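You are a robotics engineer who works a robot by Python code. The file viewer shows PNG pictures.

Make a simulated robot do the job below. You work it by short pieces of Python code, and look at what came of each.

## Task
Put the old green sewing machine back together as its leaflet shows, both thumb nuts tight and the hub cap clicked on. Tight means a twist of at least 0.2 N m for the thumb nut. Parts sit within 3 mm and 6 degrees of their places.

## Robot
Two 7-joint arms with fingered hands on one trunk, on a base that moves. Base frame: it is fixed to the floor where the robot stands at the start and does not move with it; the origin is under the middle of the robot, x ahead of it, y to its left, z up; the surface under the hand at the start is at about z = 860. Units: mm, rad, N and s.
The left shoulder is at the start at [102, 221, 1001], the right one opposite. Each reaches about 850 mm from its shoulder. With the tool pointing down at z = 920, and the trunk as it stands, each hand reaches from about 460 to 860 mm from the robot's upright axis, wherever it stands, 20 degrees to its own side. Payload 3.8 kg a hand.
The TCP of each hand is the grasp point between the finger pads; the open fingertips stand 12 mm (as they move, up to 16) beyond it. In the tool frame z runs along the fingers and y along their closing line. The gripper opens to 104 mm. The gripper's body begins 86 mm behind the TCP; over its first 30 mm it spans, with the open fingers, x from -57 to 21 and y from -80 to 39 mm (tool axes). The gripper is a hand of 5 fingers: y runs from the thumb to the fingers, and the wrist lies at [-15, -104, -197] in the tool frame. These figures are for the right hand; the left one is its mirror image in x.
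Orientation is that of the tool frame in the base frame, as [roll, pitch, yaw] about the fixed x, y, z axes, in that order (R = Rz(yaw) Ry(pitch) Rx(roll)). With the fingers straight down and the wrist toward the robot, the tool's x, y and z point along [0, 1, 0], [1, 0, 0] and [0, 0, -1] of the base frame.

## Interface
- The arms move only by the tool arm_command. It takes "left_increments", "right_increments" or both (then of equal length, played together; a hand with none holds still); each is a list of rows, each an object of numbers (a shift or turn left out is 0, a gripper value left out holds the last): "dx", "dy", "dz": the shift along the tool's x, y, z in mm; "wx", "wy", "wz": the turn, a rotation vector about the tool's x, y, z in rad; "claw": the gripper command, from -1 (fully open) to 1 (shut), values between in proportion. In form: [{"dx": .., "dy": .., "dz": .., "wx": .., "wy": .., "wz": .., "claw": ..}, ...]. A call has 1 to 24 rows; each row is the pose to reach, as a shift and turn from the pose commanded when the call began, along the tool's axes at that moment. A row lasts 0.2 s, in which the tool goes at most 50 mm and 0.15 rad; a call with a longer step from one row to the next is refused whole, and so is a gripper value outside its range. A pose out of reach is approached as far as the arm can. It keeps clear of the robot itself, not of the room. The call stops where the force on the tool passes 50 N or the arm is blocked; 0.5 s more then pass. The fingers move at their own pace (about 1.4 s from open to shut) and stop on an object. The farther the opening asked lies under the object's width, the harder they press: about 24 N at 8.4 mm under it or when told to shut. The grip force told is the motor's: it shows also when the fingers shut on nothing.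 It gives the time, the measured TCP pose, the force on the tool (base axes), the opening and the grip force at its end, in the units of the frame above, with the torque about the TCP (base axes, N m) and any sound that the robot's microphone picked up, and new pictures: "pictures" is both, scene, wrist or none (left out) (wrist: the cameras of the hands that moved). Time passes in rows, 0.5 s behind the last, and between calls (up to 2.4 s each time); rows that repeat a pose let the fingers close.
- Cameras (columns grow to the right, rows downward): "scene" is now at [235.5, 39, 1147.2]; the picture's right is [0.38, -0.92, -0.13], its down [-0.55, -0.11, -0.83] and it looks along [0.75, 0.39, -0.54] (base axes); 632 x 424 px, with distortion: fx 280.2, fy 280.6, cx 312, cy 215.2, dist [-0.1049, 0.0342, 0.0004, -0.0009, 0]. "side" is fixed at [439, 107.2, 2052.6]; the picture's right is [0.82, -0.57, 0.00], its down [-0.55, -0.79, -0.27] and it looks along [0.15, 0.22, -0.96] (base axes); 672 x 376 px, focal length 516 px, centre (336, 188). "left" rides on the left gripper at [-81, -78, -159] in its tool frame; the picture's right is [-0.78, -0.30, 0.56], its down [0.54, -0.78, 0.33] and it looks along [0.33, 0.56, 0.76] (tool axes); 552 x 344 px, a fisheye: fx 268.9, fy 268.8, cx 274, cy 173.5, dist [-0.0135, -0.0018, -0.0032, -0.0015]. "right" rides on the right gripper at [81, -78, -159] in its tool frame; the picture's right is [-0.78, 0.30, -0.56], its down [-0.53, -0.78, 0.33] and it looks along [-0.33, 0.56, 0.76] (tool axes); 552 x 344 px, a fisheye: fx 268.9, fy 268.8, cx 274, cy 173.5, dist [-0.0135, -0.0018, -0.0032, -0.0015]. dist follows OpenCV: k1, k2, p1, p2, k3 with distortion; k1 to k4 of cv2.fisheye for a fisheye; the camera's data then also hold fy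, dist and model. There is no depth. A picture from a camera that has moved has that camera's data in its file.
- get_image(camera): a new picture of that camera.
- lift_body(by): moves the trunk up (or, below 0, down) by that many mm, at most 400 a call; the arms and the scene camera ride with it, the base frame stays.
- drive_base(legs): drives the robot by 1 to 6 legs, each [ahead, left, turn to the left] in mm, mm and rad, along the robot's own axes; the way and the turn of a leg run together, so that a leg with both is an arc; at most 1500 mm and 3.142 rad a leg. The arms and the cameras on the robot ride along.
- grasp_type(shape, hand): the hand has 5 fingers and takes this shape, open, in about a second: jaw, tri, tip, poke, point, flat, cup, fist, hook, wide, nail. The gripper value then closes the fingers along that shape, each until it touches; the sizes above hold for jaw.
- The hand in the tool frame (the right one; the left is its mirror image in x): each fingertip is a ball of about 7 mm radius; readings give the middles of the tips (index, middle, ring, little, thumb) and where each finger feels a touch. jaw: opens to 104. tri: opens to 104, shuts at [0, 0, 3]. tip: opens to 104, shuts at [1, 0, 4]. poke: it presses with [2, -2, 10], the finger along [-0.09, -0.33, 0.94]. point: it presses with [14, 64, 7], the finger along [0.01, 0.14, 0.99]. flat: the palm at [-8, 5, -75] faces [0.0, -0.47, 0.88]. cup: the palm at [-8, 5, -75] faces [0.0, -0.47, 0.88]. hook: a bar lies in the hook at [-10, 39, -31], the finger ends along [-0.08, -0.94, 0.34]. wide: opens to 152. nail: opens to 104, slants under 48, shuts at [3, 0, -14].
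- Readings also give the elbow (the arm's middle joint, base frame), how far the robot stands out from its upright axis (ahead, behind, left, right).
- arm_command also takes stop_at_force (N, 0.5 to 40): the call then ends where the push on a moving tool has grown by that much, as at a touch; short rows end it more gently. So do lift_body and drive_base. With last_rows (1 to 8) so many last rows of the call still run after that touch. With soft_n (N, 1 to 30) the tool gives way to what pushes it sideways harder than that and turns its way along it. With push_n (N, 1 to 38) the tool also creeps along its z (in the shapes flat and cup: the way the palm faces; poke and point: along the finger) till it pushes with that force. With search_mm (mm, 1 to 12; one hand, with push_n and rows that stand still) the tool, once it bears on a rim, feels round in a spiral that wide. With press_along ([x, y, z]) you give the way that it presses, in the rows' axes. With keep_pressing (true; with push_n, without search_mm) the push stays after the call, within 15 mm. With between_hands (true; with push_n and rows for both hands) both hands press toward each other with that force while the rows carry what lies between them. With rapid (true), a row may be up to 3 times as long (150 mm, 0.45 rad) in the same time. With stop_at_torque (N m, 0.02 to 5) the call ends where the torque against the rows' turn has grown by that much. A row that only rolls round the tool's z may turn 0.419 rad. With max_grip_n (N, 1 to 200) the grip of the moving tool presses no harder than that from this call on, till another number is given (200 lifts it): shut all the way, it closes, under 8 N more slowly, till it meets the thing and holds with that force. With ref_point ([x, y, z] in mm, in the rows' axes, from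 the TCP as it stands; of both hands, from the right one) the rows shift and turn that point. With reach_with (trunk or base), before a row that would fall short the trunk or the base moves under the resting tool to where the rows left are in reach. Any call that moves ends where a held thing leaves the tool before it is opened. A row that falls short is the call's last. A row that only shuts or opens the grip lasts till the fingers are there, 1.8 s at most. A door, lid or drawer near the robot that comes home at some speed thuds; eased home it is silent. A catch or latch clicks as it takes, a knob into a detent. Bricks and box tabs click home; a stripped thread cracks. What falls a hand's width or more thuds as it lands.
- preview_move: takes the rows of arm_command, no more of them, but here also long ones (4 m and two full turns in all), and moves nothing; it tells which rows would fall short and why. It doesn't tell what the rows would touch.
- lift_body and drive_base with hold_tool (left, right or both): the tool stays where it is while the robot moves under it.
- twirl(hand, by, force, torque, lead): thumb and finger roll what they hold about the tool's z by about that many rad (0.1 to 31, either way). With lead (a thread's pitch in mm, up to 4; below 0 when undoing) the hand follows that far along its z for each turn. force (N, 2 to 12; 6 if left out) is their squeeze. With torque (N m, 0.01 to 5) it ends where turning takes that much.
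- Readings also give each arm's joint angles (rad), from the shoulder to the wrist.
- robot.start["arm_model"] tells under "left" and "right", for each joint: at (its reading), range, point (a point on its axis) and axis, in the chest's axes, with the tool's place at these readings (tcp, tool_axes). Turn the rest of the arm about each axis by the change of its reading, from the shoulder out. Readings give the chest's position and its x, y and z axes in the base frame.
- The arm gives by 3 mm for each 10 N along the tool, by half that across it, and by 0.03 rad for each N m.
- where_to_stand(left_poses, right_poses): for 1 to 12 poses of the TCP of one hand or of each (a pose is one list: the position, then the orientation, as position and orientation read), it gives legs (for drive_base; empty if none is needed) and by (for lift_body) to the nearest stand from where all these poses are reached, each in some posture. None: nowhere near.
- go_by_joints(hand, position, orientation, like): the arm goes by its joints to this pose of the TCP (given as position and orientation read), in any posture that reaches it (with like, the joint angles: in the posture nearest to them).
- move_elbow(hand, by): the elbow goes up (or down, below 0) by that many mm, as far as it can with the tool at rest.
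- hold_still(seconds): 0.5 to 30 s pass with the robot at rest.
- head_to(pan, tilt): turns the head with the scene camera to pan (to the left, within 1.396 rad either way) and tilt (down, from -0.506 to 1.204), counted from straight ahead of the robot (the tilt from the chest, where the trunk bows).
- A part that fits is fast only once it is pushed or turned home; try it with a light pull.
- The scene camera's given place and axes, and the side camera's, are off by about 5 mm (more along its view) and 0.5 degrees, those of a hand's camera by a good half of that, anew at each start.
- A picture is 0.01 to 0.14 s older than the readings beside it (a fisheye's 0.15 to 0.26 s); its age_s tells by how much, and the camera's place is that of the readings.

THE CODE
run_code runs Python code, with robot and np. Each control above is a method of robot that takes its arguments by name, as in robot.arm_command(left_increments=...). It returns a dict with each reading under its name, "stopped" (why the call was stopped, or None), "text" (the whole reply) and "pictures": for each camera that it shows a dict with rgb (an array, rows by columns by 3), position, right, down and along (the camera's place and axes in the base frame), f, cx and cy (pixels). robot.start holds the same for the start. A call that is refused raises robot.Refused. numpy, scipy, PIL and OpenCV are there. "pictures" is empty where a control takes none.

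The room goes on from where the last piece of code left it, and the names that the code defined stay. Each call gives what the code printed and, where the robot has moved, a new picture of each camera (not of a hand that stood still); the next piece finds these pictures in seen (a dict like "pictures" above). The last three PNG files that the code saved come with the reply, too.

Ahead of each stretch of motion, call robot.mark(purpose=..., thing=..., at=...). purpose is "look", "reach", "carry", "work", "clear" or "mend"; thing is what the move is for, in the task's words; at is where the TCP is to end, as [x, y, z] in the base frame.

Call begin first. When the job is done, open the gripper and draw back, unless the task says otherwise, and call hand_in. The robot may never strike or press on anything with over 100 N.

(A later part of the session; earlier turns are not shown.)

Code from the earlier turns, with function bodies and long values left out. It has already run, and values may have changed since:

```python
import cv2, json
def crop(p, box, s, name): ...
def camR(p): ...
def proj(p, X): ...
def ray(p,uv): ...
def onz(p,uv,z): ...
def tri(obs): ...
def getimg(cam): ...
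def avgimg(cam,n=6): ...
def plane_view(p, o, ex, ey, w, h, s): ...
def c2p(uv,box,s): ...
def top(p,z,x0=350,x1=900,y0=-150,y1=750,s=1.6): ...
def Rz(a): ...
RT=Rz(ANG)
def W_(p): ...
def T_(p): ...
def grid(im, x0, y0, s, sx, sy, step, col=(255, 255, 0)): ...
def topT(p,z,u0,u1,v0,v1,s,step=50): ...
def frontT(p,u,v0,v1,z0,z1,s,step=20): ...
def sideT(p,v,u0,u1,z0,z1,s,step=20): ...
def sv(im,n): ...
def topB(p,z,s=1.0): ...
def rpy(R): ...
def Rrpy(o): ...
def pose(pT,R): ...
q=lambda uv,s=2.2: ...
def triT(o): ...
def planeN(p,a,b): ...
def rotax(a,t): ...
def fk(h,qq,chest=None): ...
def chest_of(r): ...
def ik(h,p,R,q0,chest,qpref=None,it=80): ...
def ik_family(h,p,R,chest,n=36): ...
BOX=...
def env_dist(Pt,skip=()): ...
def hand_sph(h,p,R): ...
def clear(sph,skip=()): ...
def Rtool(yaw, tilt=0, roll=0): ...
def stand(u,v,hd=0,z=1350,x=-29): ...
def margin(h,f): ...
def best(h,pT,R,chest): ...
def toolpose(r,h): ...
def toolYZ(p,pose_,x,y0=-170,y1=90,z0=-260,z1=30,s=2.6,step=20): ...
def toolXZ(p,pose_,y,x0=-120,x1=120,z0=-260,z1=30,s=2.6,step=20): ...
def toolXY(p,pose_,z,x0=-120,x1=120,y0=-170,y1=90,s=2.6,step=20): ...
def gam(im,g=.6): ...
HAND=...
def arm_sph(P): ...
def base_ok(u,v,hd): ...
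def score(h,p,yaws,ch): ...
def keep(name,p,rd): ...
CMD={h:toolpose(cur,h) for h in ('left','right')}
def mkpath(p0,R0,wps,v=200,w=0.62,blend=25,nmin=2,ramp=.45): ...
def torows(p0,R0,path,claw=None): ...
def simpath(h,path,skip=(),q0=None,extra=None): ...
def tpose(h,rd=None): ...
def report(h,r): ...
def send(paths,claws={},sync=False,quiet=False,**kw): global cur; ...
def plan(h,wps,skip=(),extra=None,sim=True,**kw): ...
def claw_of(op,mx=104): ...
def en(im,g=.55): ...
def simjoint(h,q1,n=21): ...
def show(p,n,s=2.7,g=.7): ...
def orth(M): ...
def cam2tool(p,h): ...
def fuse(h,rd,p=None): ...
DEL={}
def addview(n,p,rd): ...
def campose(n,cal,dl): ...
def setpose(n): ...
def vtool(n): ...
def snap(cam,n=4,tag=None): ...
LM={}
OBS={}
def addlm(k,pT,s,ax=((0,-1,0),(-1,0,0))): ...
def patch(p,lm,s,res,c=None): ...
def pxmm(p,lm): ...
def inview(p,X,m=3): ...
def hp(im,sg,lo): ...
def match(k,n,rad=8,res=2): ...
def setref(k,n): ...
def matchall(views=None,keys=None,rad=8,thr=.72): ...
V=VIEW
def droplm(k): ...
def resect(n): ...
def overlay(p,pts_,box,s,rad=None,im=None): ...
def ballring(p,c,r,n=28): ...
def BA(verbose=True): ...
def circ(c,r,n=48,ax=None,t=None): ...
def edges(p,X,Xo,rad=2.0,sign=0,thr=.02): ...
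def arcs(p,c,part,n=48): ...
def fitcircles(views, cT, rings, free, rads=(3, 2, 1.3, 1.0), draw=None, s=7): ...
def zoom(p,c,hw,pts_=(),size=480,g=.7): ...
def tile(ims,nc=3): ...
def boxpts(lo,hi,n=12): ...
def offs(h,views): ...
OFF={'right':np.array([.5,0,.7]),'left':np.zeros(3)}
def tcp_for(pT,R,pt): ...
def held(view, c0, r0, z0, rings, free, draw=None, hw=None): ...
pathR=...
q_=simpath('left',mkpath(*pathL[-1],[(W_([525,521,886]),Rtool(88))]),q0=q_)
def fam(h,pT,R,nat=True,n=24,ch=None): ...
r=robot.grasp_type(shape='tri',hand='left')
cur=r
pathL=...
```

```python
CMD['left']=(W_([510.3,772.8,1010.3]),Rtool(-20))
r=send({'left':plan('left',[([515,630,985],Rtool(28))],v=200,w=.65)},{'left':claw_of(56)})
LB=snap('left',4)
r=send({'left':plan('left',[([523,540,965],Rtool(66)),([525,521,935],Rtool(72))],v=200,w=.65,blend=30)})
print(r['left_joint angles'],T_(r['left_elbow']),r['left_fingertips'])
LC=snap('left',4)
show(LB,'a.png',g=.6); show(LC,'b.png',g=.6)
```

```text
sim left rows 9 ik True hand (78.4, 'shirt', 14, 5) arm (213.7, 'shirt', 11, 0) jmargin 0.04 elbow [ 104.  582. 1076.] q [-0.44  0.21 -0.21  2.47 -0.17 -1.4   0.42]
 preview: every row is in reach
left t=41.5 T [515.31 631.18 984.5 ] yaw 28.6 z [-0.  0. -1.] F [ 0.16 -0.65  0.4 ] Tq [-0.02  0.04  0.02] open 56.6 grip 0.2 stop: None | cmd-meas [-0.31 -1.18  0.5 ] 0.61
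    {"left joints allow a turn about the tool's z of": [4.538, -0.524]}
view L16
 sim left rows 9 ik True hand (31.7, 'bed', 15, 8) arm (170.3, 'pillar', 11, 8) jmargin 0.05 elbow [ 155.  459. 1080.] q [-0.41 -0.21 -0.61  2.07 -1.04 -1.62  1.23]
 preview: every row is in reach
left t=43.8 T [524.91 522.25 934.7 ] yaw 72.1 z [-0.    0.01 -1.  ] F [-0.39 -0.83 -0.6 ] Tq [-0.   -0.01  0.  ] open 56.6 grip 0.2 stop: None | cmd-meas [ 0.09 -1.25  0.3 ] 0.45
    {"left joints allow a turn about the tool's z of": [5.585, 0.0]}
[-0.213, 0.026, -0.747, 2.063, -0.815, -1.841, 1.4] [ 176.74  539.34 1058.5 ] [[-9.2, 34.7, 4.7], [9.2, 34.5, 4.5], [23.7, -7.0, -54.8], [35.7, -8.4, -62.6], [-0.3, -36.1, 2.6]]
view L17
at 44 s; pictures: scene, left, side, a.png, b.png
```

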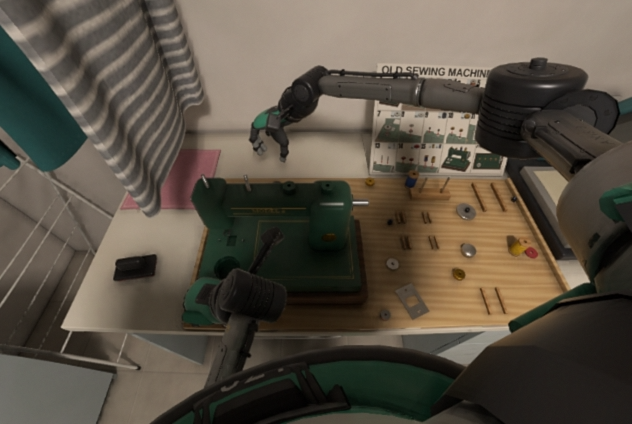

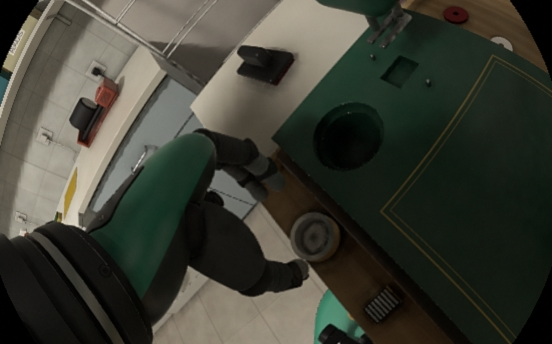

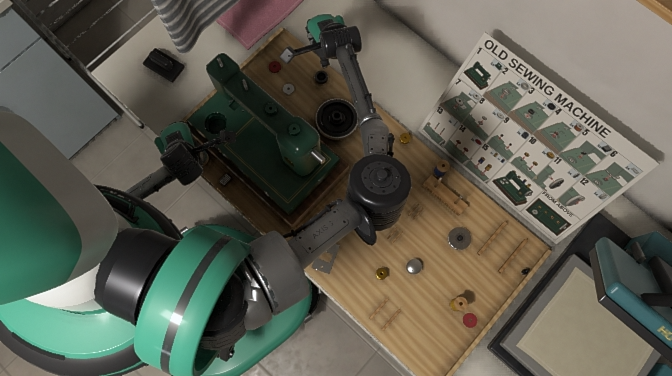

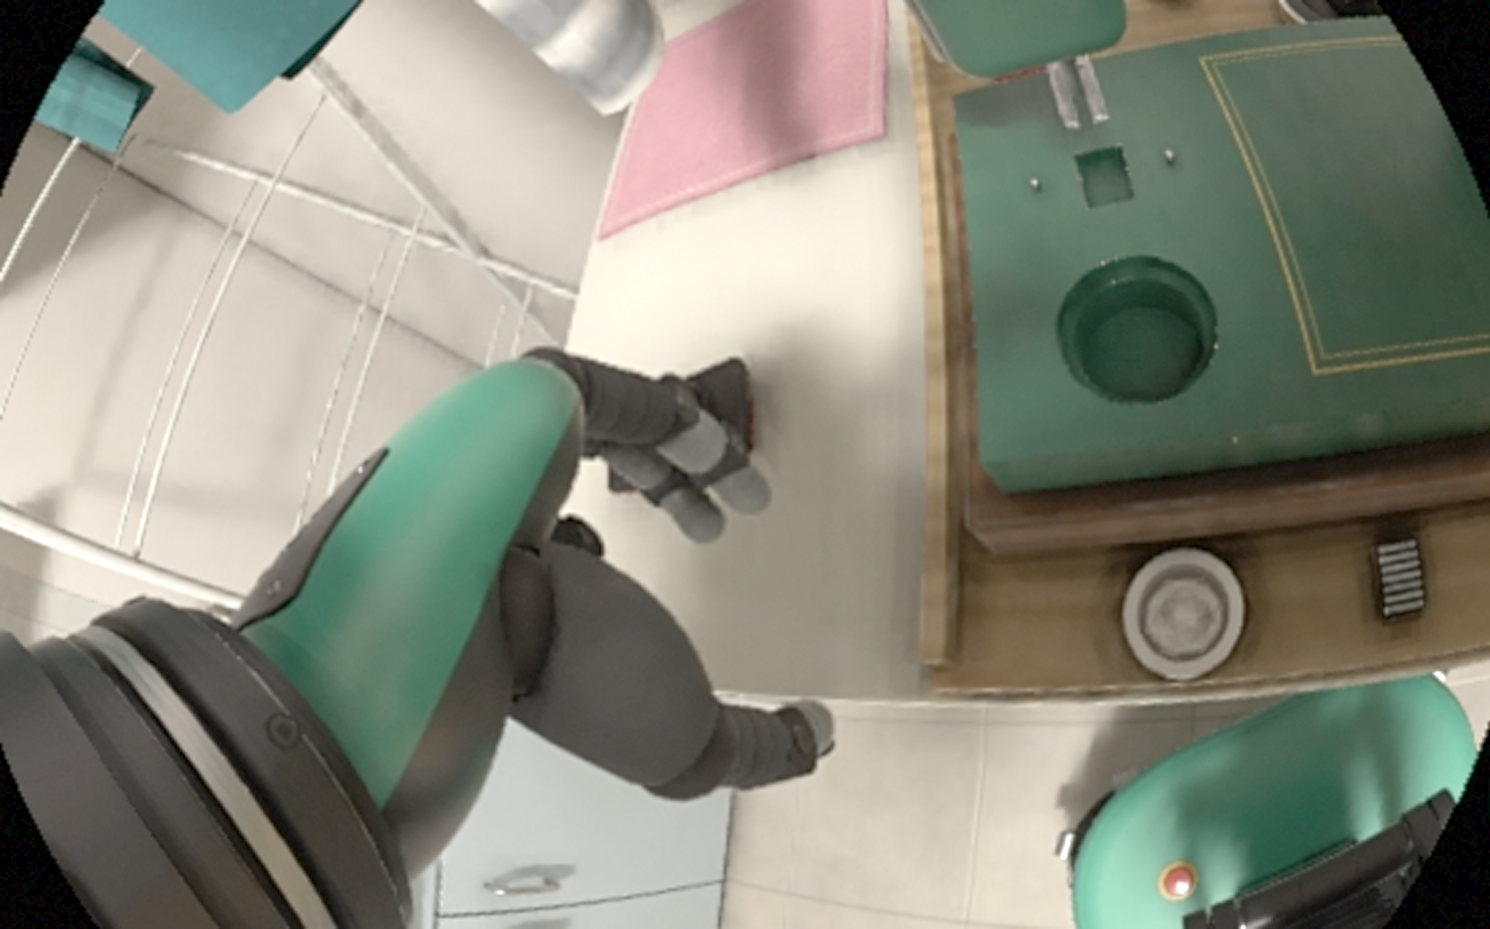

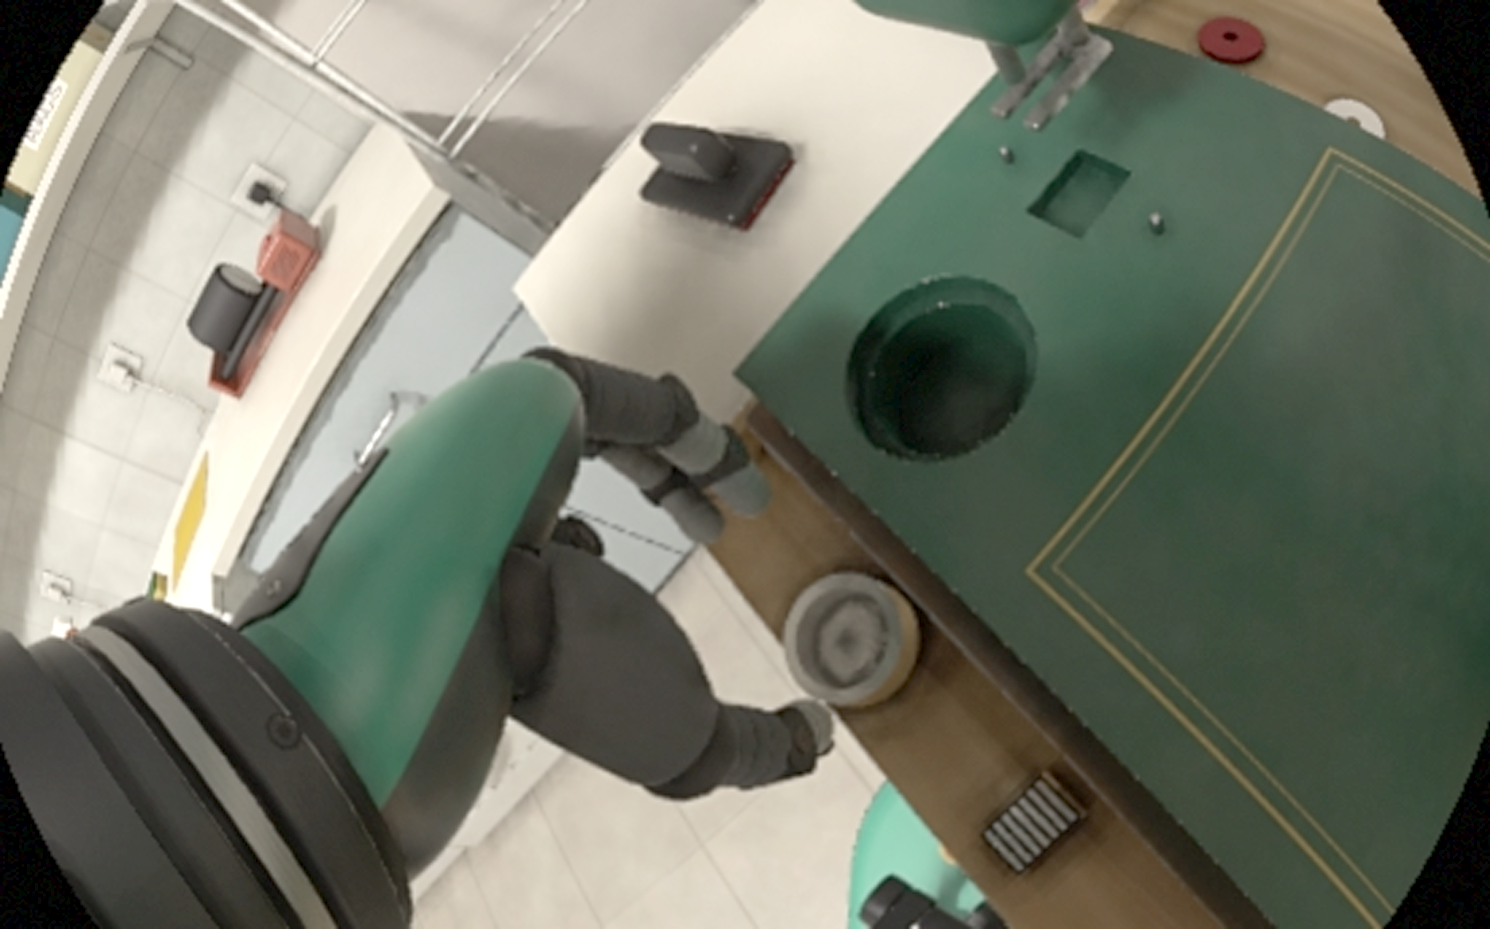

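```python
for k in ('slot','pinL','bedFL','feedtop','gFL','gBL'): droplm(k)
for k,pT,s,ref in [('gFL',[583,470,942],11,'L17'),('gBL',[723,470,942],10,'L17'),('feedtop',[530,434,880],13,'L17'),('bedFL',[570,579,942],7,'L17')]:
    addlm(k,pT,s); setref(k,ref)
droplm('bedFL')
for rad in (5,3): matchall(rad=rad,thr=.68); BA(rad==3)
for n in ('R12','L13','R15','L16','L17'): print(n,DEL[n],[a for a,b in OBS if b==n])
for k in ('gFL','gBL','gFR','gBR','feedtop','discL','feltL'): print(k,T_(LM[k]['p']))
race2=fitcircles(['L17','L16','R12','L13'],[525.3,521],{'top':[22,886.5,{'L16':'all','*':'far'},0],'in':[16.5,'top.z',{'L17':'near','L13':'near','*':'all'},1],'bot':['top.r',872.5,{'L13':'near','L17':'near'},0]},['u','v','top.r','top.z','in.r','bot.z'],draw='a.png')
well=fitcircles(['L17','L16','R12','L13','R5','R6'],[605.7,526.7],{'top':[26.3,942,{'R12':(40,220),'*':'all'},1],'in':[22.4,935.5,{'L17':'far','L16':'far','L13':'far'},1],'fl':['in.r',918,{},1]},['u','v','top.r','top.z','in.z'],draw='b.png')
sv(np.hstack([en(topT(V['L17'],well['top.z'],630,710,485,570,8,5),.6),en(topT(V['L16'],well['top.z'],630,710,485,570,8,5),.6)]),'c.png')
```

```text
R [ 1.7   0.55 -1.67  1.25 -6.61  1.16] +- [0.84 0.62 0.87 1.   1.1  0.91]
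L [-0.79 -2.44 -1.27  2.58  1.27 -0.49] +- [0.81 0.73 0.95 1.29 1.3  1.15]
S [-0.4  -0.12 10.12 -5.82 -3.33 -2.86] +- [0.76 1.02 0.91 1.18 1.18 1.01]
D [ 1.13 -1.91 -2.61  1.08 -0.85 -0.  ] +- [2.08 1.93 1.7  1.95 2.07 1.6 ]
S0:18/0.05 D0:26/0.06 L0:15/0.06 R0:15/0.06 S1:11/0.07 S3:18/0.06 L3:15/0.05 R3:15/0.06 R4:6/0.32 R5:8/0.12 L5:2/0.21 S5:5/0.15 R6:11/0.10 S6:22/0.07 R7:12/0.13 R8:5/0.05 R9:2/0.11 S10:15/0.06 R11:1/0.02 R12:6/0.10 S14:3/0.04 R15:4/0.15 L16:3/0.16 L17:3/0.13
R12 [ 0.08  0.44  0.02  0.53 -0.22  0.29] ['lf0', 'lf1', 'lf5', 'lf6', 'pinkA', 'feedtop']
L13 [ 0.08 -0.28  0.27 -0.84 -0.35 -0.12] []
R15 [-0.36 -0.15 -0.17 -0.4   0.48  0.91] ['feltL', 'discL', 'pinkA', 'pinkB']
L16 [-0.81 -0.87 -0.4  -0.03  1.31 -1.98] ['gFL', 'gBL', 'feedtop']
L17 [ 0.24  0.97  0.71 -0.42 -0.8   1.34] ['gFL', 'gBL', 'feedtop']
gFL [584.13 471.51 941.36]
gBL [728.98 472.6  938.59]
gFR [585.85 274.51 942.09]
gBR [725.2  275.44 941.81]
feedtop [530.74 434.43 880.38]
discL [804.02 491.4  875.18]
feltL [826.28 563.47 872.37]
{'u': 525.24, 'v': 520.42, 'top.r': 22.37, 'top.z': 886.07, 'in.r': 16.76, 'bot.z': 873.85} n 292 med 0.22
{'u': 605.7, 'v': 526.33, 'top.r': 26.43, 'top.z': 941.39, 'in.z': 933.67} n 304 med 0.31
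at 44 s; pictures: a.png, b.png, c.png
```

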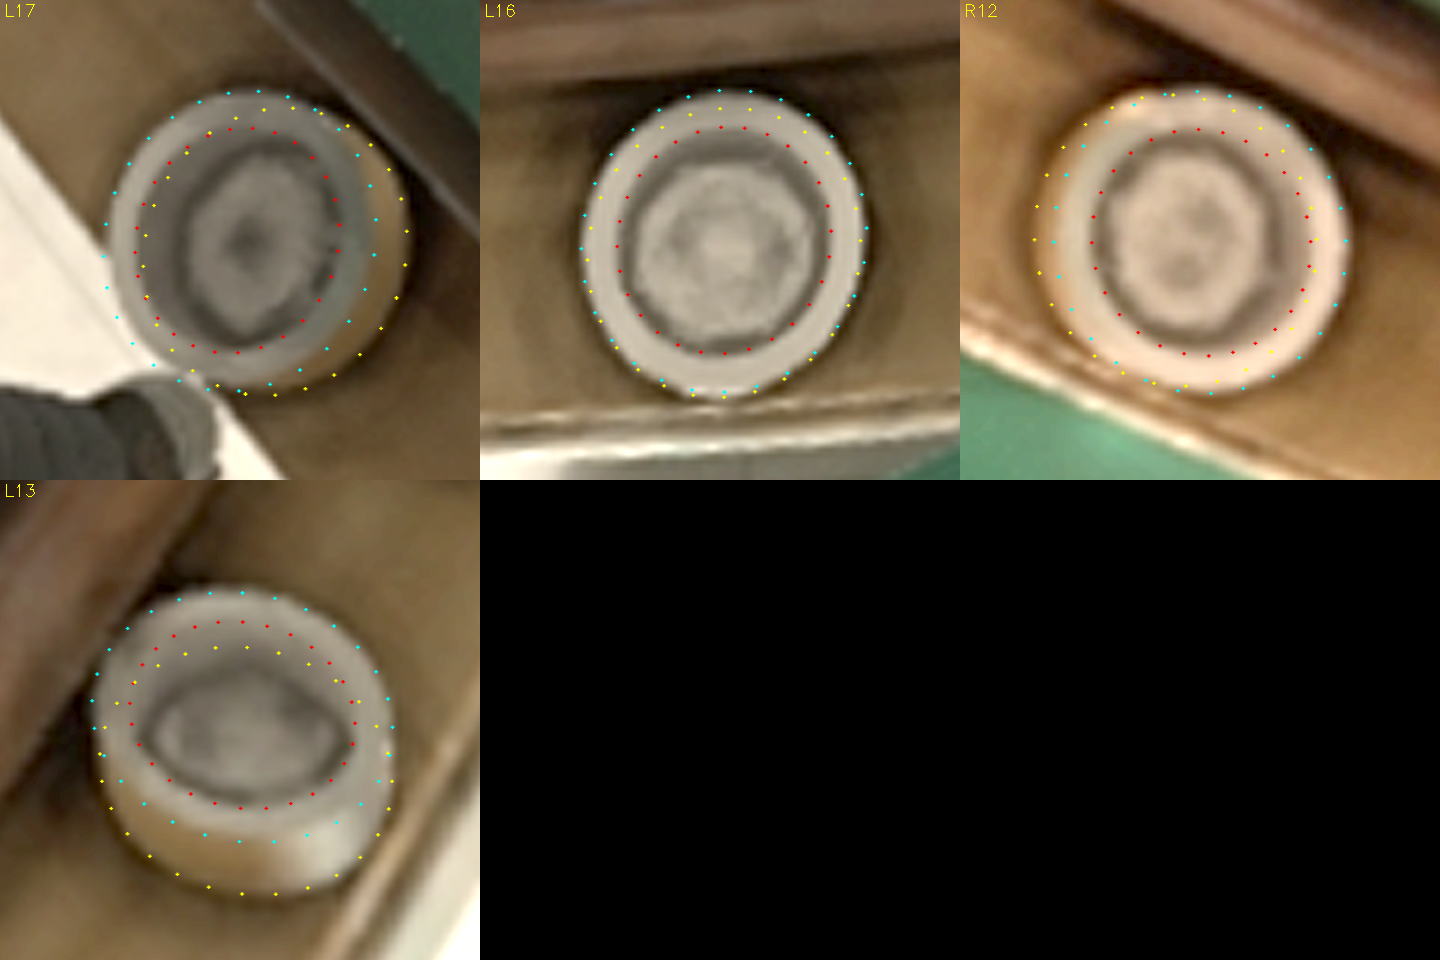

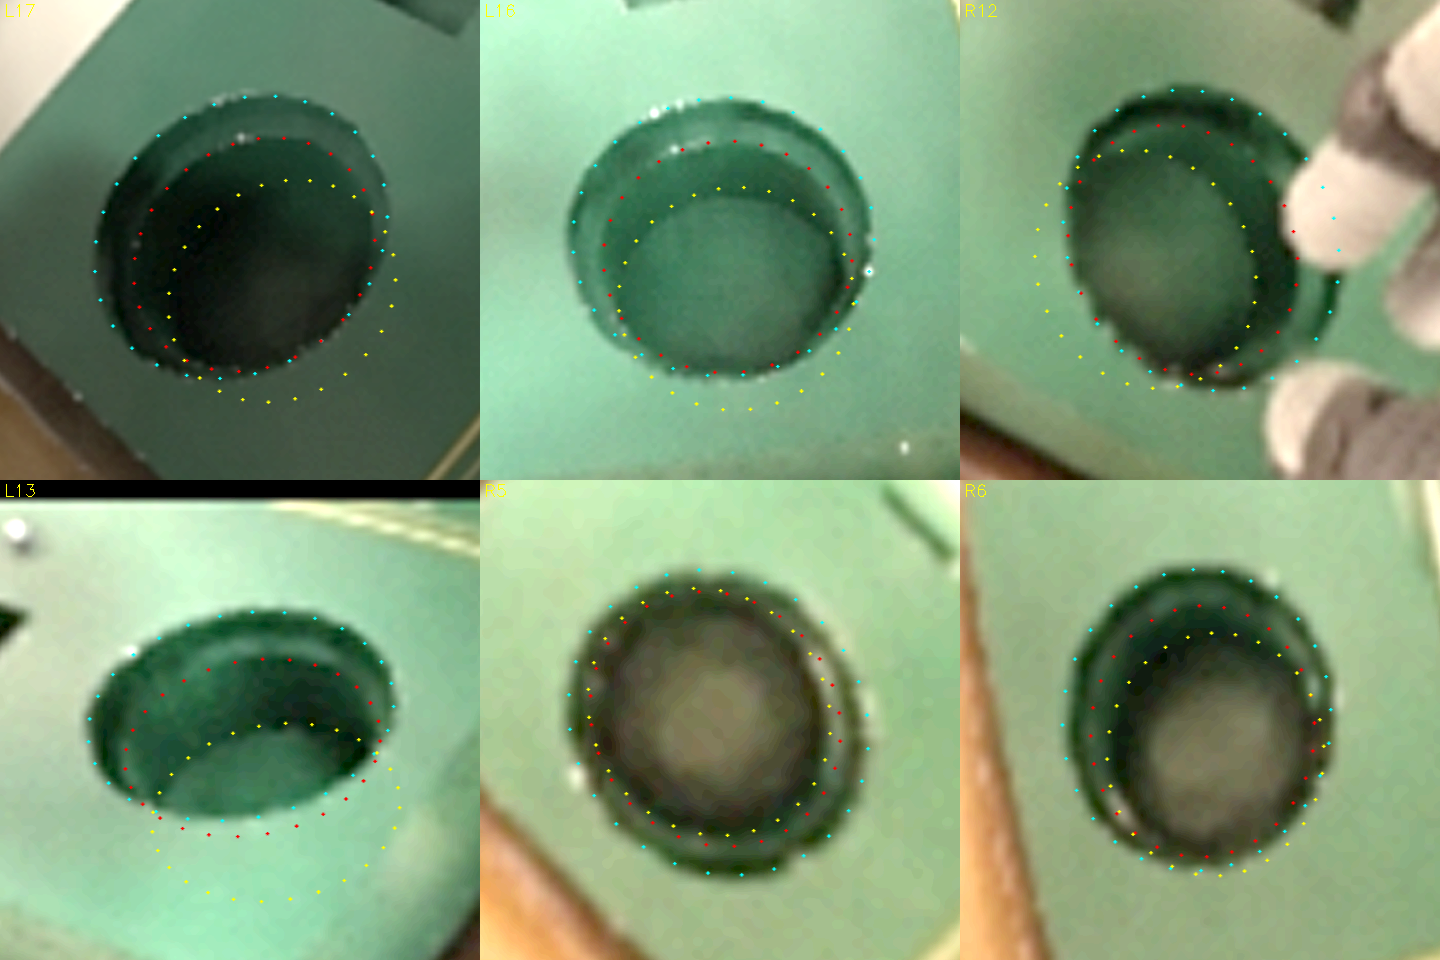

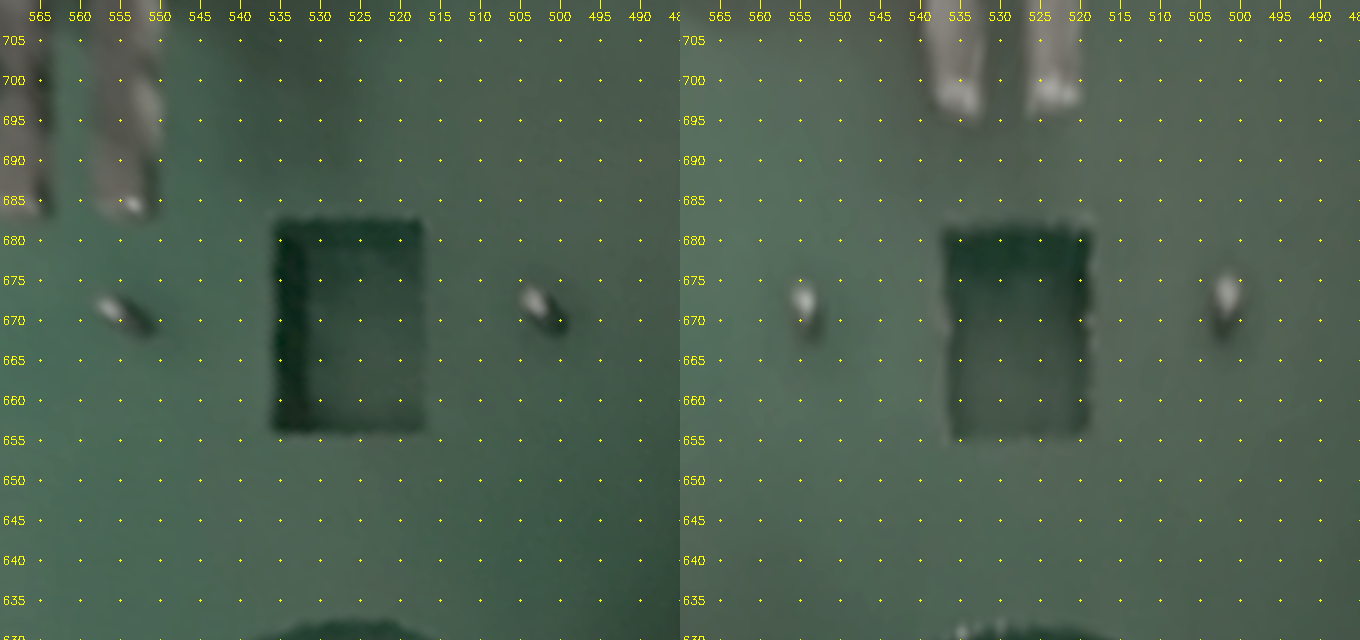

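```python
def shift(a,b,box):
    x0,y0,x1,y1=box; f=lambda im:hp(im,4,0).mean(2)[y0:y1,x0:x1].astype(np.float32)
    w=np.eye(2,3,dtype=np.float32); cc,w=cv2.findTransformECC(f(a),f(b),w,cv2.MOTION_TRANSLATION,(3,50,1e-5),None,1); return np.round(w[:,2],2),round(cc,2)
for i in range(3):
    p=getimg('left'); print(p['age_s'],p['position'],shift(LC['rgb'],p['rgb'],(310,20,520,330)),shift(seen['left']['rgb'],p['rgb'],(310,20,520,330)))
print(V['L17']['rd']['left_position'],V['L17']['rd']['left_orientation'],V['L16']['rd']['left_orientation'])
for n in ('L16','L17'):
    rd=V[n]['rd']; f=fk('left',rd['left_joint angles'],chest_of(rd)); print(n,T_(f[0]),(RT.T@f[1])[:2,2]*1000,T_(rd['left_position']),(RT.T@toolpose(rd,'left')[1])[:2,2]*1000,T_(V[n]['tool'][0]),(RT.T@V[n]['tool'][1])[:2,2]*1000)
```

```text
0.253 [ 471.5  538.  1092.9] (array([0.  , 0.01], dtype=float32), 0.98) (array([0., 0.], dtype=float32), 0.97)
0.253 [ 471.5  538.  1092.9] (array([-0.01,  0.  ], dtype=float32), 0.98) (array([-0.01, -0.01], dtype=float32), 0.97)
0.253 [ 471.5  538.  1092.9] (array([-0.01,  0.  ], dtype=float32), 0.98) (array([-0.01, -0.  ], dtype=float32), 0.97)
[396.1, 625.6, 934.7] [3.137, -0.006, 3.053] [-3.14, -0.003, 2.293]
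L16 [515.11 630.82 984.09] [-1.86  3.48] [515.31 631.18 984.5 ] [-2.83  1.87] [515.24 631.34 984.54] [-2.5   2.55]
L17 [525.   521.38 933.77] [-3.    7.71] [524.91 522.25 934.7 ] [-4.3   6.21] [524.95 521.6  934.37] [-4.72  7.71]
at 44 s; pictures: none, as the robot has not moved
```

```python
droplm('gBL'); addlm('gBL',[721,468,942],9); setref('gBL','R8'); matchall(keys=['gBL'],rad=3,thr=.68); BA(False); print(T_(LM['gBL']['p']),[b for a,b in OBS if a=='gBL'],T_(vtool('L17')[0]))
OFF['left']=np.array([0,-.8,.4])
Rg=Rtool(72); tg=tcp_for([525.2,520.5,881.2],Rg,[0,-0.3,3.9])+OFF['left']; print(tg)
r=send({'left':plan('left',[(tg+[0,0,20],Rg),(tg,Rg)],v=70,blend=10)})
r=send({'left':[CMD['left']]*2},{'left':1.0},max_grip_n=20)
print(r['left_fingertips'])
LG=snap('left',3)
robot.mark(purpose='carry',thing='hook race into the well of the bed',at=list(W_([605.7,526.5,952])))
r=send({'left':plan('left',[(tg+[0,0,25],Rg)],v=80,sim=False)})
LH=snap('left',3); print(r['left_fingertips'])
for n in (LG['name'],LH['name']):
    t_,R_=vtool(n); print(n,T_(t_),R_.T@(W_([race2['u'],race2['v'],race2['top.z']])-t_))
t_,R_=vtool(LG['name']); z0=(R_.T@(W_([race2['u'],race2['v'],race2['top.z']])-t_))[2]
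RINGS={'out':[22.2,0,[(-40,45),(135,235)],0],'in':[16.6,0,[(-50,40),(130,240)],1]}
h1=held(LG['name'],(0,-.3),22,z0,RINGS,['x','y'],'a.png'); h2=held(LH['name'],(h1['x'],h1['y']),22,z0,RINGS,['z'],'b.png')
```

```text
[720.82 468.5  941.23] ['R8', 'L0', 'L3', 'S5', 'S6', 'R7', 'S10', 'S14', 'R15', 'L16', 'L17'] [525.46 522.37 935.17]
[525.29 519.99 885.5 ]
 sim left rows 6 ik True hand (9.9, 'plinth', 15, 5) arm (145.6, 'bed', 11, 5) jmargin 0.17 elbow [ 171.  541. 1059.] q [-0.23  0.04 -0.73  1.94 -0.78 -1.72  1.5 ]
 preview: every row is in reach
left t=45.3 T [524.72 521.88 885.8 ] yaw 72.2 z [-0.    0.01 -1.  ] F [-2.92  0.25  1.8 ] Tq [ 0.04 -0.1   0.08] open 56.5 grip 0.1 stop: None | cmd-meas [ 0.57 -1.89 -0.3 ] 0.57
    {'left_touch': [[-17.2, 44.6, -26.5], None, None, None, None], "left joints allow a turn about the tool's z of": [5.585, 0.0]}
left t=46.8 T [525.25 520.12 884.7 ] yaw 72.0 z [-0.    0.01 -1.  ] F [-2.16 -0.94  0.1 ] Tq [-0.01 -0.06  0.08] open 34.7 grip 20.4 stop: None | cmd-meas [ 0.05 -0.13  0.8 ] 0.35
    {'left_mean force': [-2.24, -0.04, 0.46], 'left_touch': [[-7.9, 19.8, 4.5], [7.4, 19.2, 3.2], None, None, [-1.4, -21.0, 3.5]], 'right_mean force': [-0.07, 0.0, -0.05], "left joints allow a turn about the tool's z of": [5.585, 0.0]}
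[[-8.9, 24.5, 4.0], [9.2, 24.4, 3.1], [24.7, -6.8, -59.1], [35.7, -7.9, -65.2], [-0.2, -26.1, 3.2]]
view L18
left t=48.1 T [526.23 521.74 909.4 ] yaw 72.0 z [-0.01  0.01 -1.  ] F [ 0.25 -0.26 -0.3 ] Tq [0.   0.   0.01] open 33.7 grip 19.4 stop: None | cmd-meas [-0.94 -1.76  1.1 ] 0.56
    {'left_touch': [[-7.8, 19.8, 4.1], [7.3, 19.0, 3.2], None, None, [-1.1, -21.2, 2.8]], "left joints allow a turn about the tool's z of": [5.585, 0.0]}
view L19
[[-8.9, 24.5, 4.0], [9.0, 23.7, 4.3], [25.0, -4.9, -65.4], [36.6, -5.0, -70.0], [-1.7, -27.3, 2.3]]
L18 [524.89 520.06 885.87] [-0.23  0.45 -0.2 ]
L19 [525.8  521.35 909.8 ] [ 0.06 -1.19 23.72]
held {'x': 1.07, 'y': 0.75} n 48 med 0.29
held {'z': 1.55} n 40 med 0.29
at 48 s; pictures: scene, left, side, a.png, b.png
```

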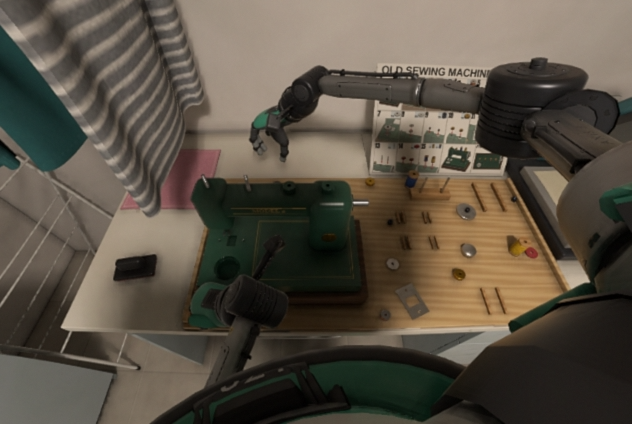

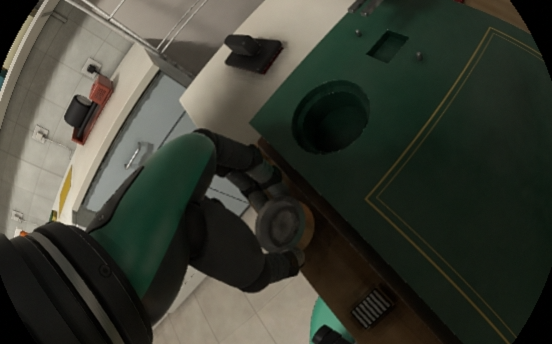

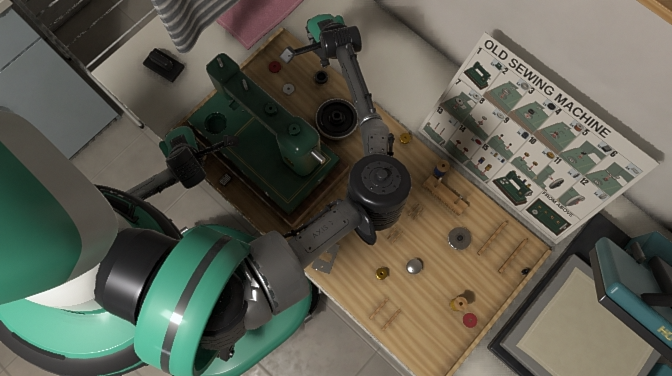

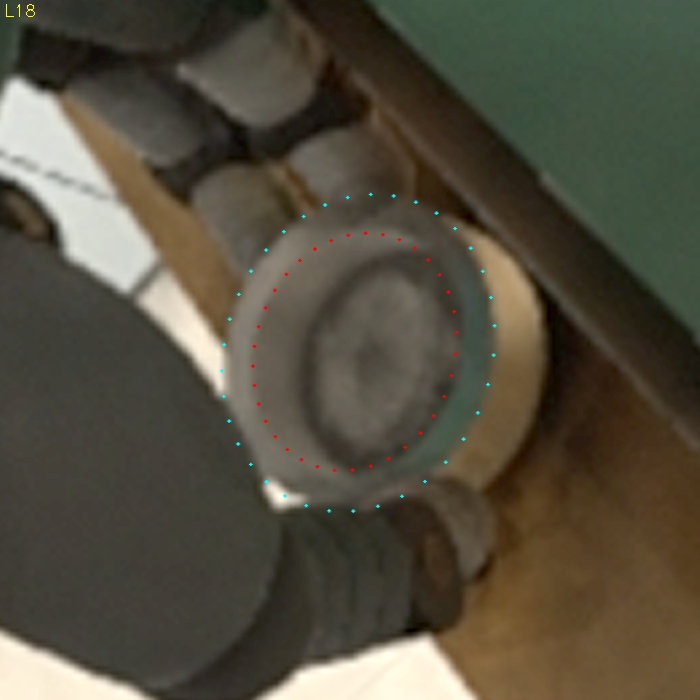

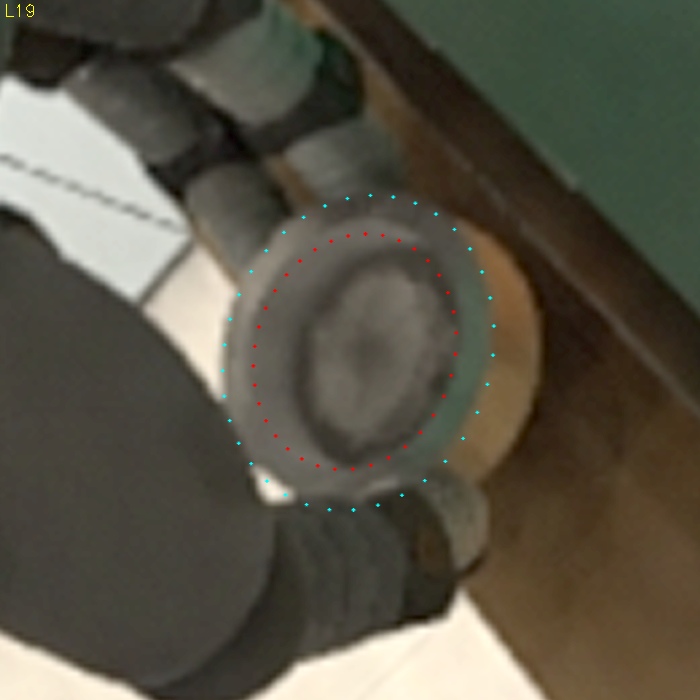

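```python
HAND[15]=[8,39,-34,9.5]; HAND[14]=[8,33,-58,10]
Rw=Rtool(45); tg=tcp_for([605.7,526.4,960],Rw,[0.3,0.3,0])+OFF['left']
path=plan('left',[([525,520,962],Rtool(66)),([560,523,968],Rtool(50)),(tg,Rw)],v=130,w=.55,blend=20,extra=[[0,0,7,9],[14,0,7,8],[-14,0,7,8]],skip=('table',))
r=send({'left':path}); print(r['left_fingertips'])
LI=snap('left',3)
matchall([LG['name'],LH['name'],LI['name']],rad=3,thr=.68); BA(False)
for n in (LG['name'],LH['name'],LI['name']): print(n,T_(vtool(n)[0]),[a for a,b in OBS if b==n])
t_,R_=vtool(LI['name']); print('well in tool',R_.T@(W_([605.7,526.4,941.4])-t_))
h3=held(LI['name'],(h1['x'],h1['y']),22,1.5,RINGS,['z'],'b.png')
sv(zoom(LI,proj(LI,t_+R_@[0,0,10]),70,[circ(W_([605.7,526.4,941.4]),26.4)],900,.6),'a.png')
```

```text
sim left rows 9 ik True hand (2.4, 'bed', 28, 8) arm (129.7, 'head', 11, 8) jmargin 0.13 elbow [ 234.  588. 1057.] q [ 0.02  0.12 -0.73  2.04 -0.49 -1.69  1.05]
 preview: every row is in reach
left t=50.5 T [605.7  526.24 958.4 ] yaw 45.1 z [-0.01  0.   -1.  ] F [ 1.22 -0.48 -0.2 ] Tq [-0.   -0.01  0.  ] open 33.0 grip 20.2 stop: None | cmd-meas [-0.   -1.06  2.  ] 0.3
    {'left_touch': [[-8.8, 19.8, 4.4], [8.5, 18.0, 3.9], None, None, [-0.4, -20.6, 2.7]], "left joints allow a turn about the tool's z of": [4.712, -0.524]}
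[[-8.9, 24.5, 4.0], [9.7, 22.9, 4.4], [25.0, -4.9, -65.4], [36.6, -5.0, -70.0], [-0.4, -26.1, 2.7]]
view L20
L18 [525.26 520.06 885.51] ['gFL', 'feedtop']
L19 [526.1  520.9  909.67] ['gFL', 'feedtop', 'gBL']
L20 [605.48 526.43 958.39] ['gFL', 'gBL']
well in tool [-0.27  0.19 16.99]
held {'z': 0.96} n 55 med 0.39
at 51 s; pictures: scene, left, side, b.png, a.png
```

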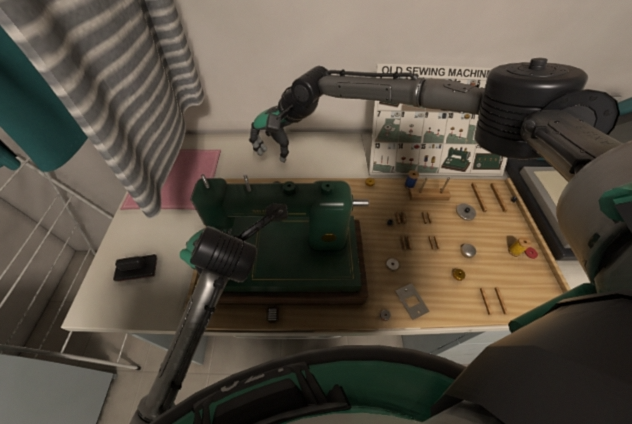

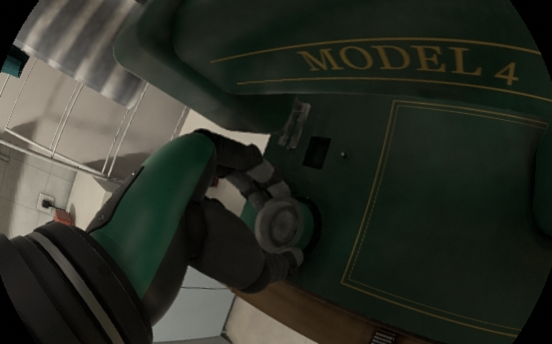

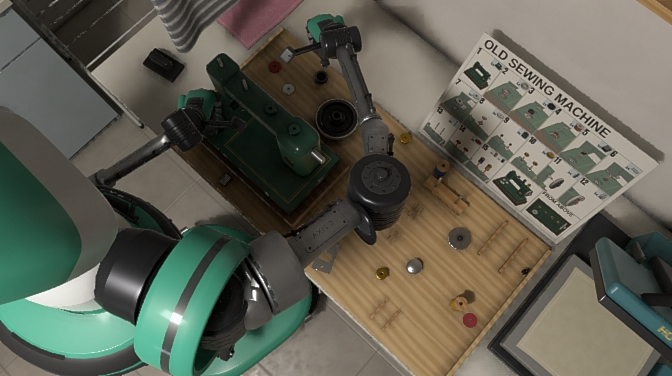

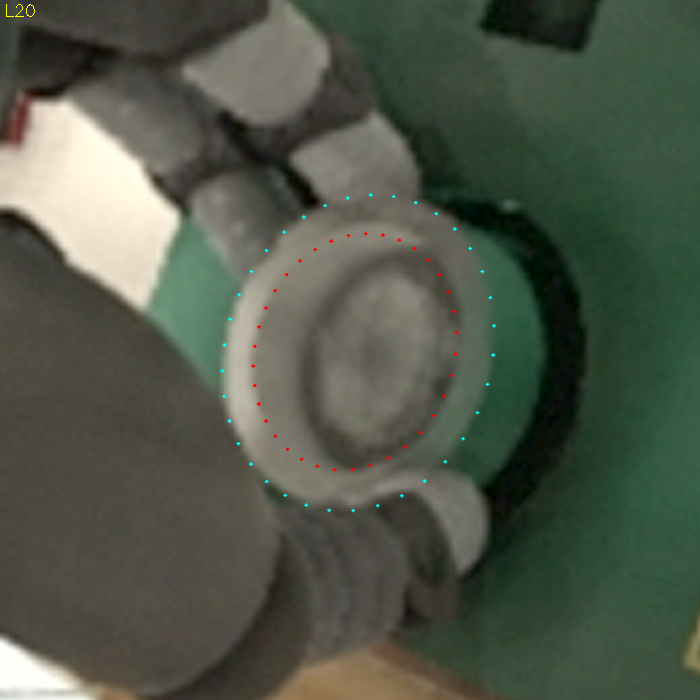

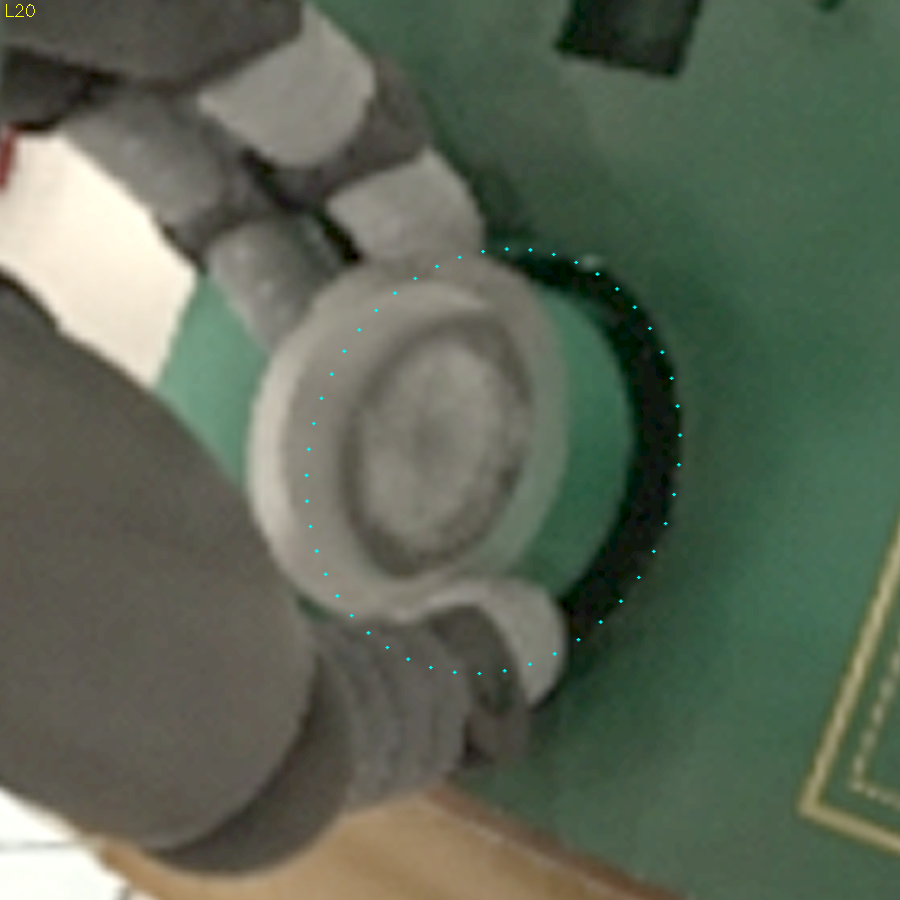

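```python
for n in ('L18','L20'):
  for zt in (-.6,.4):
    held(n,(0.5,.3),22,zt,{'out':[22.1,0,[(-15,60)],0],'bot':[22.1,13.6,[(150,240)],-1],'in':[16.6,0,[(160,260)],1]},['x','y'],'b.png' if n=='L20' else 'a.png')
w2=fitcircles(['L20'],[605.7,526.4],{'top':[26.4,941.4,(-130,10),1]},['u','v'])
t_,R_=vtool('L20'); print('well in tool',R_.T@(W_([w2['u'],w2['v'],941.4])-t_), T_(CMD['left'][0]))
```

```text
held {'x': -0.32, 'y': -0.37} n 51 med 0.36
held {'x': 0.06, 'y': 0.06} n 50 med 0.32
held {'x': -0.23, 'y': 0.04} n 53 med 0.21
held {'x': 0.18, 'y': 0.51} n 53 med 0.25
{'u': 605.96, 'v': 526.12} n 16 med 0.22
well in tool [-0.65  0.17 16.99] [605.7  525.18 960.4 ]
at 51 s; pictures: a.png, b.png
```

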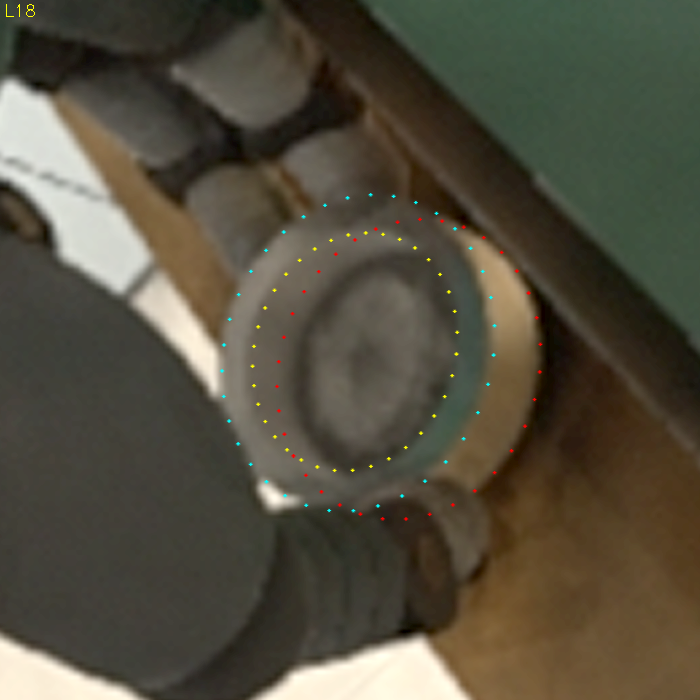

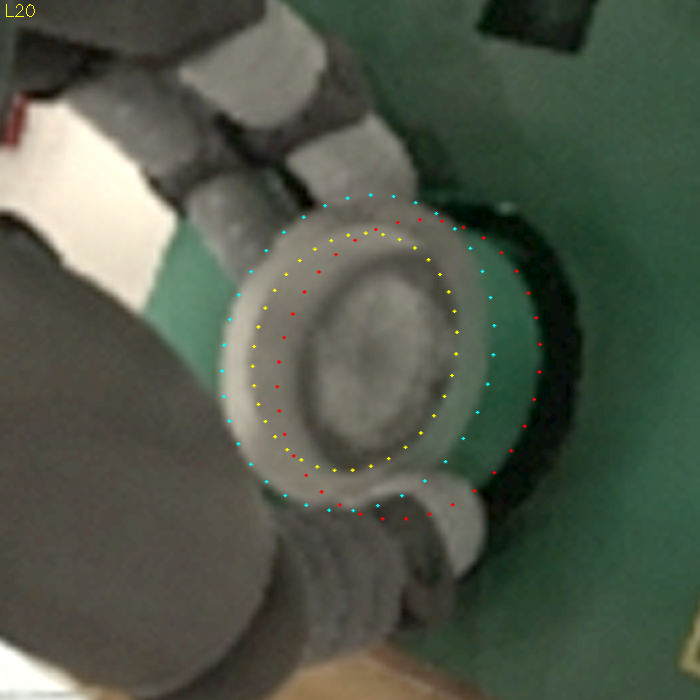

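```python
def rel(h,d,n=None,v=40):
    # straight shift d (tray axes) from the commanded pose
    p,R=CMD[h]; d=W_(d); n=n or max(1,int(np.ceil(np.linalg.norm(d)/(v*.2)))); return [(p+d*(i+1)/n,R) for i in range(n)]
def stay(h,n): return [CMD[h]]*n
d=T_(R_@[-.25,.05,0])+[0,0,-6.3]
r=send({'left':rel('left',d,3)},stop_at_force=3)
r=send({'left':stay('left',3)},{'left':1.0},max_grip_n=1.5); print(r['left_fingertips'])
r=send({'left':stay('left',2)},{'left':claw_of(52)}); print(r['left_fingertips'], r['text'][-300:])
LJ=snap('left',3)
t_,R_=vtool(LJ['name'])
sv(zoom(LJ,proj(LJ,W_([605.7,526.4,935])),70,[circ(W_([605.7,526.4,941.4]),26.4),circ(W_([605.7,526.4,931]),22.1),circ(W_([605.7,526.4,931]),16.6)],900,.6),'a.png')
```

```text
left t=51.4 T [604.77 525.73 953.5 ] yaw 45.4 z [-0.  0. -1.] F [-0.56  0.23  0.  ] Tq [ 0.02 -0.02 -0.01] open 32.8 grip 19.9 stop: None | cmd-meas [ 1.15 -0.7   0.6 ] 0.43
    {'left_touch': [[-9.3, 19.7, 3.5], [8.0, 19.4, 4.4], None, None, [-1.1, -21.9, 3.4]], "left joints allow a turn about the tool's z of": [4.712, -0.524]}
left t=52.5 T [604.75 525.64 953.8 ] yaw 45.4 z [-0.  0. -1.] F [-0.12 -0.08  0.8 ] Tq [-0.03 -0.01  0.02] open 35.3 grip 1.1 stop: None | cmd-meas [ 1.17 -0.6   0.3 ] 0.43
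    {'left_mean force': [0.13, 0.18, 0.08], 'left_touch': [[-10.3, 20.7, 7.0], [7.2, 19.1, 4.0], None, None, [-2.3, -26.0, 6.5]], 'right_mean force': [0.09, -0.08, 0.16], "left joints allow a turn about the tool's z of": [4.712, -0.524]}
[[-9.0, 25.6, 3.2], [9.5, 23.9, 4.2], [25.0, -6.1, -61.5], [35.5, -7.4, -67.0], [-1.2, -28.7, 2.3]]
left t=54.1 T [604.55 525.68 953.6 ] yaw 45.4 z [-0.  0. -1.] F [-0.13 -0.59 -0.1 ] Tq [ 0.02 -0.    0.03] open 52.8 grip 0.2 stop: None | cmd-meas [ 1.36 -0.64  0.5 ] 0.43
    {'left_mean force': [-0.01, 0.18, 1.09], 'left_touch': [None, [12.7, 33.4, 11.7], None, None, None], 'right_mean force': [-0.01, 0.01, 0.03], "left joints allow a turn about the tool's z of": [4.712, -0.524]}
[[-9.0, 34.4, 3.6], [8.9, 34.6, 4.4], [25.2, -7.1, -55.4], [36.0, -7.4, -62.1], [-0.3, -34.0, 3.5]] 2, -0.524]
trunk travel left (down, up): [-419.0, 37.0]
robot x, y, heading: [194.1, 403.5, 0.571]
stands out: [660.0, 356.0, 339.0, 431.0]
chest position: [169.7, 390.0, 1350.3]
chest axes: [[0.8396, 0.5431, -0.0045], [-0.5431, 0.8396, 0.0001], [0.0038, 0.0024, 1.0]]
head pan, tilt: [-0.351, 0.948]
view L21
at 54 s; pictures: scene, left, side, a.png
```

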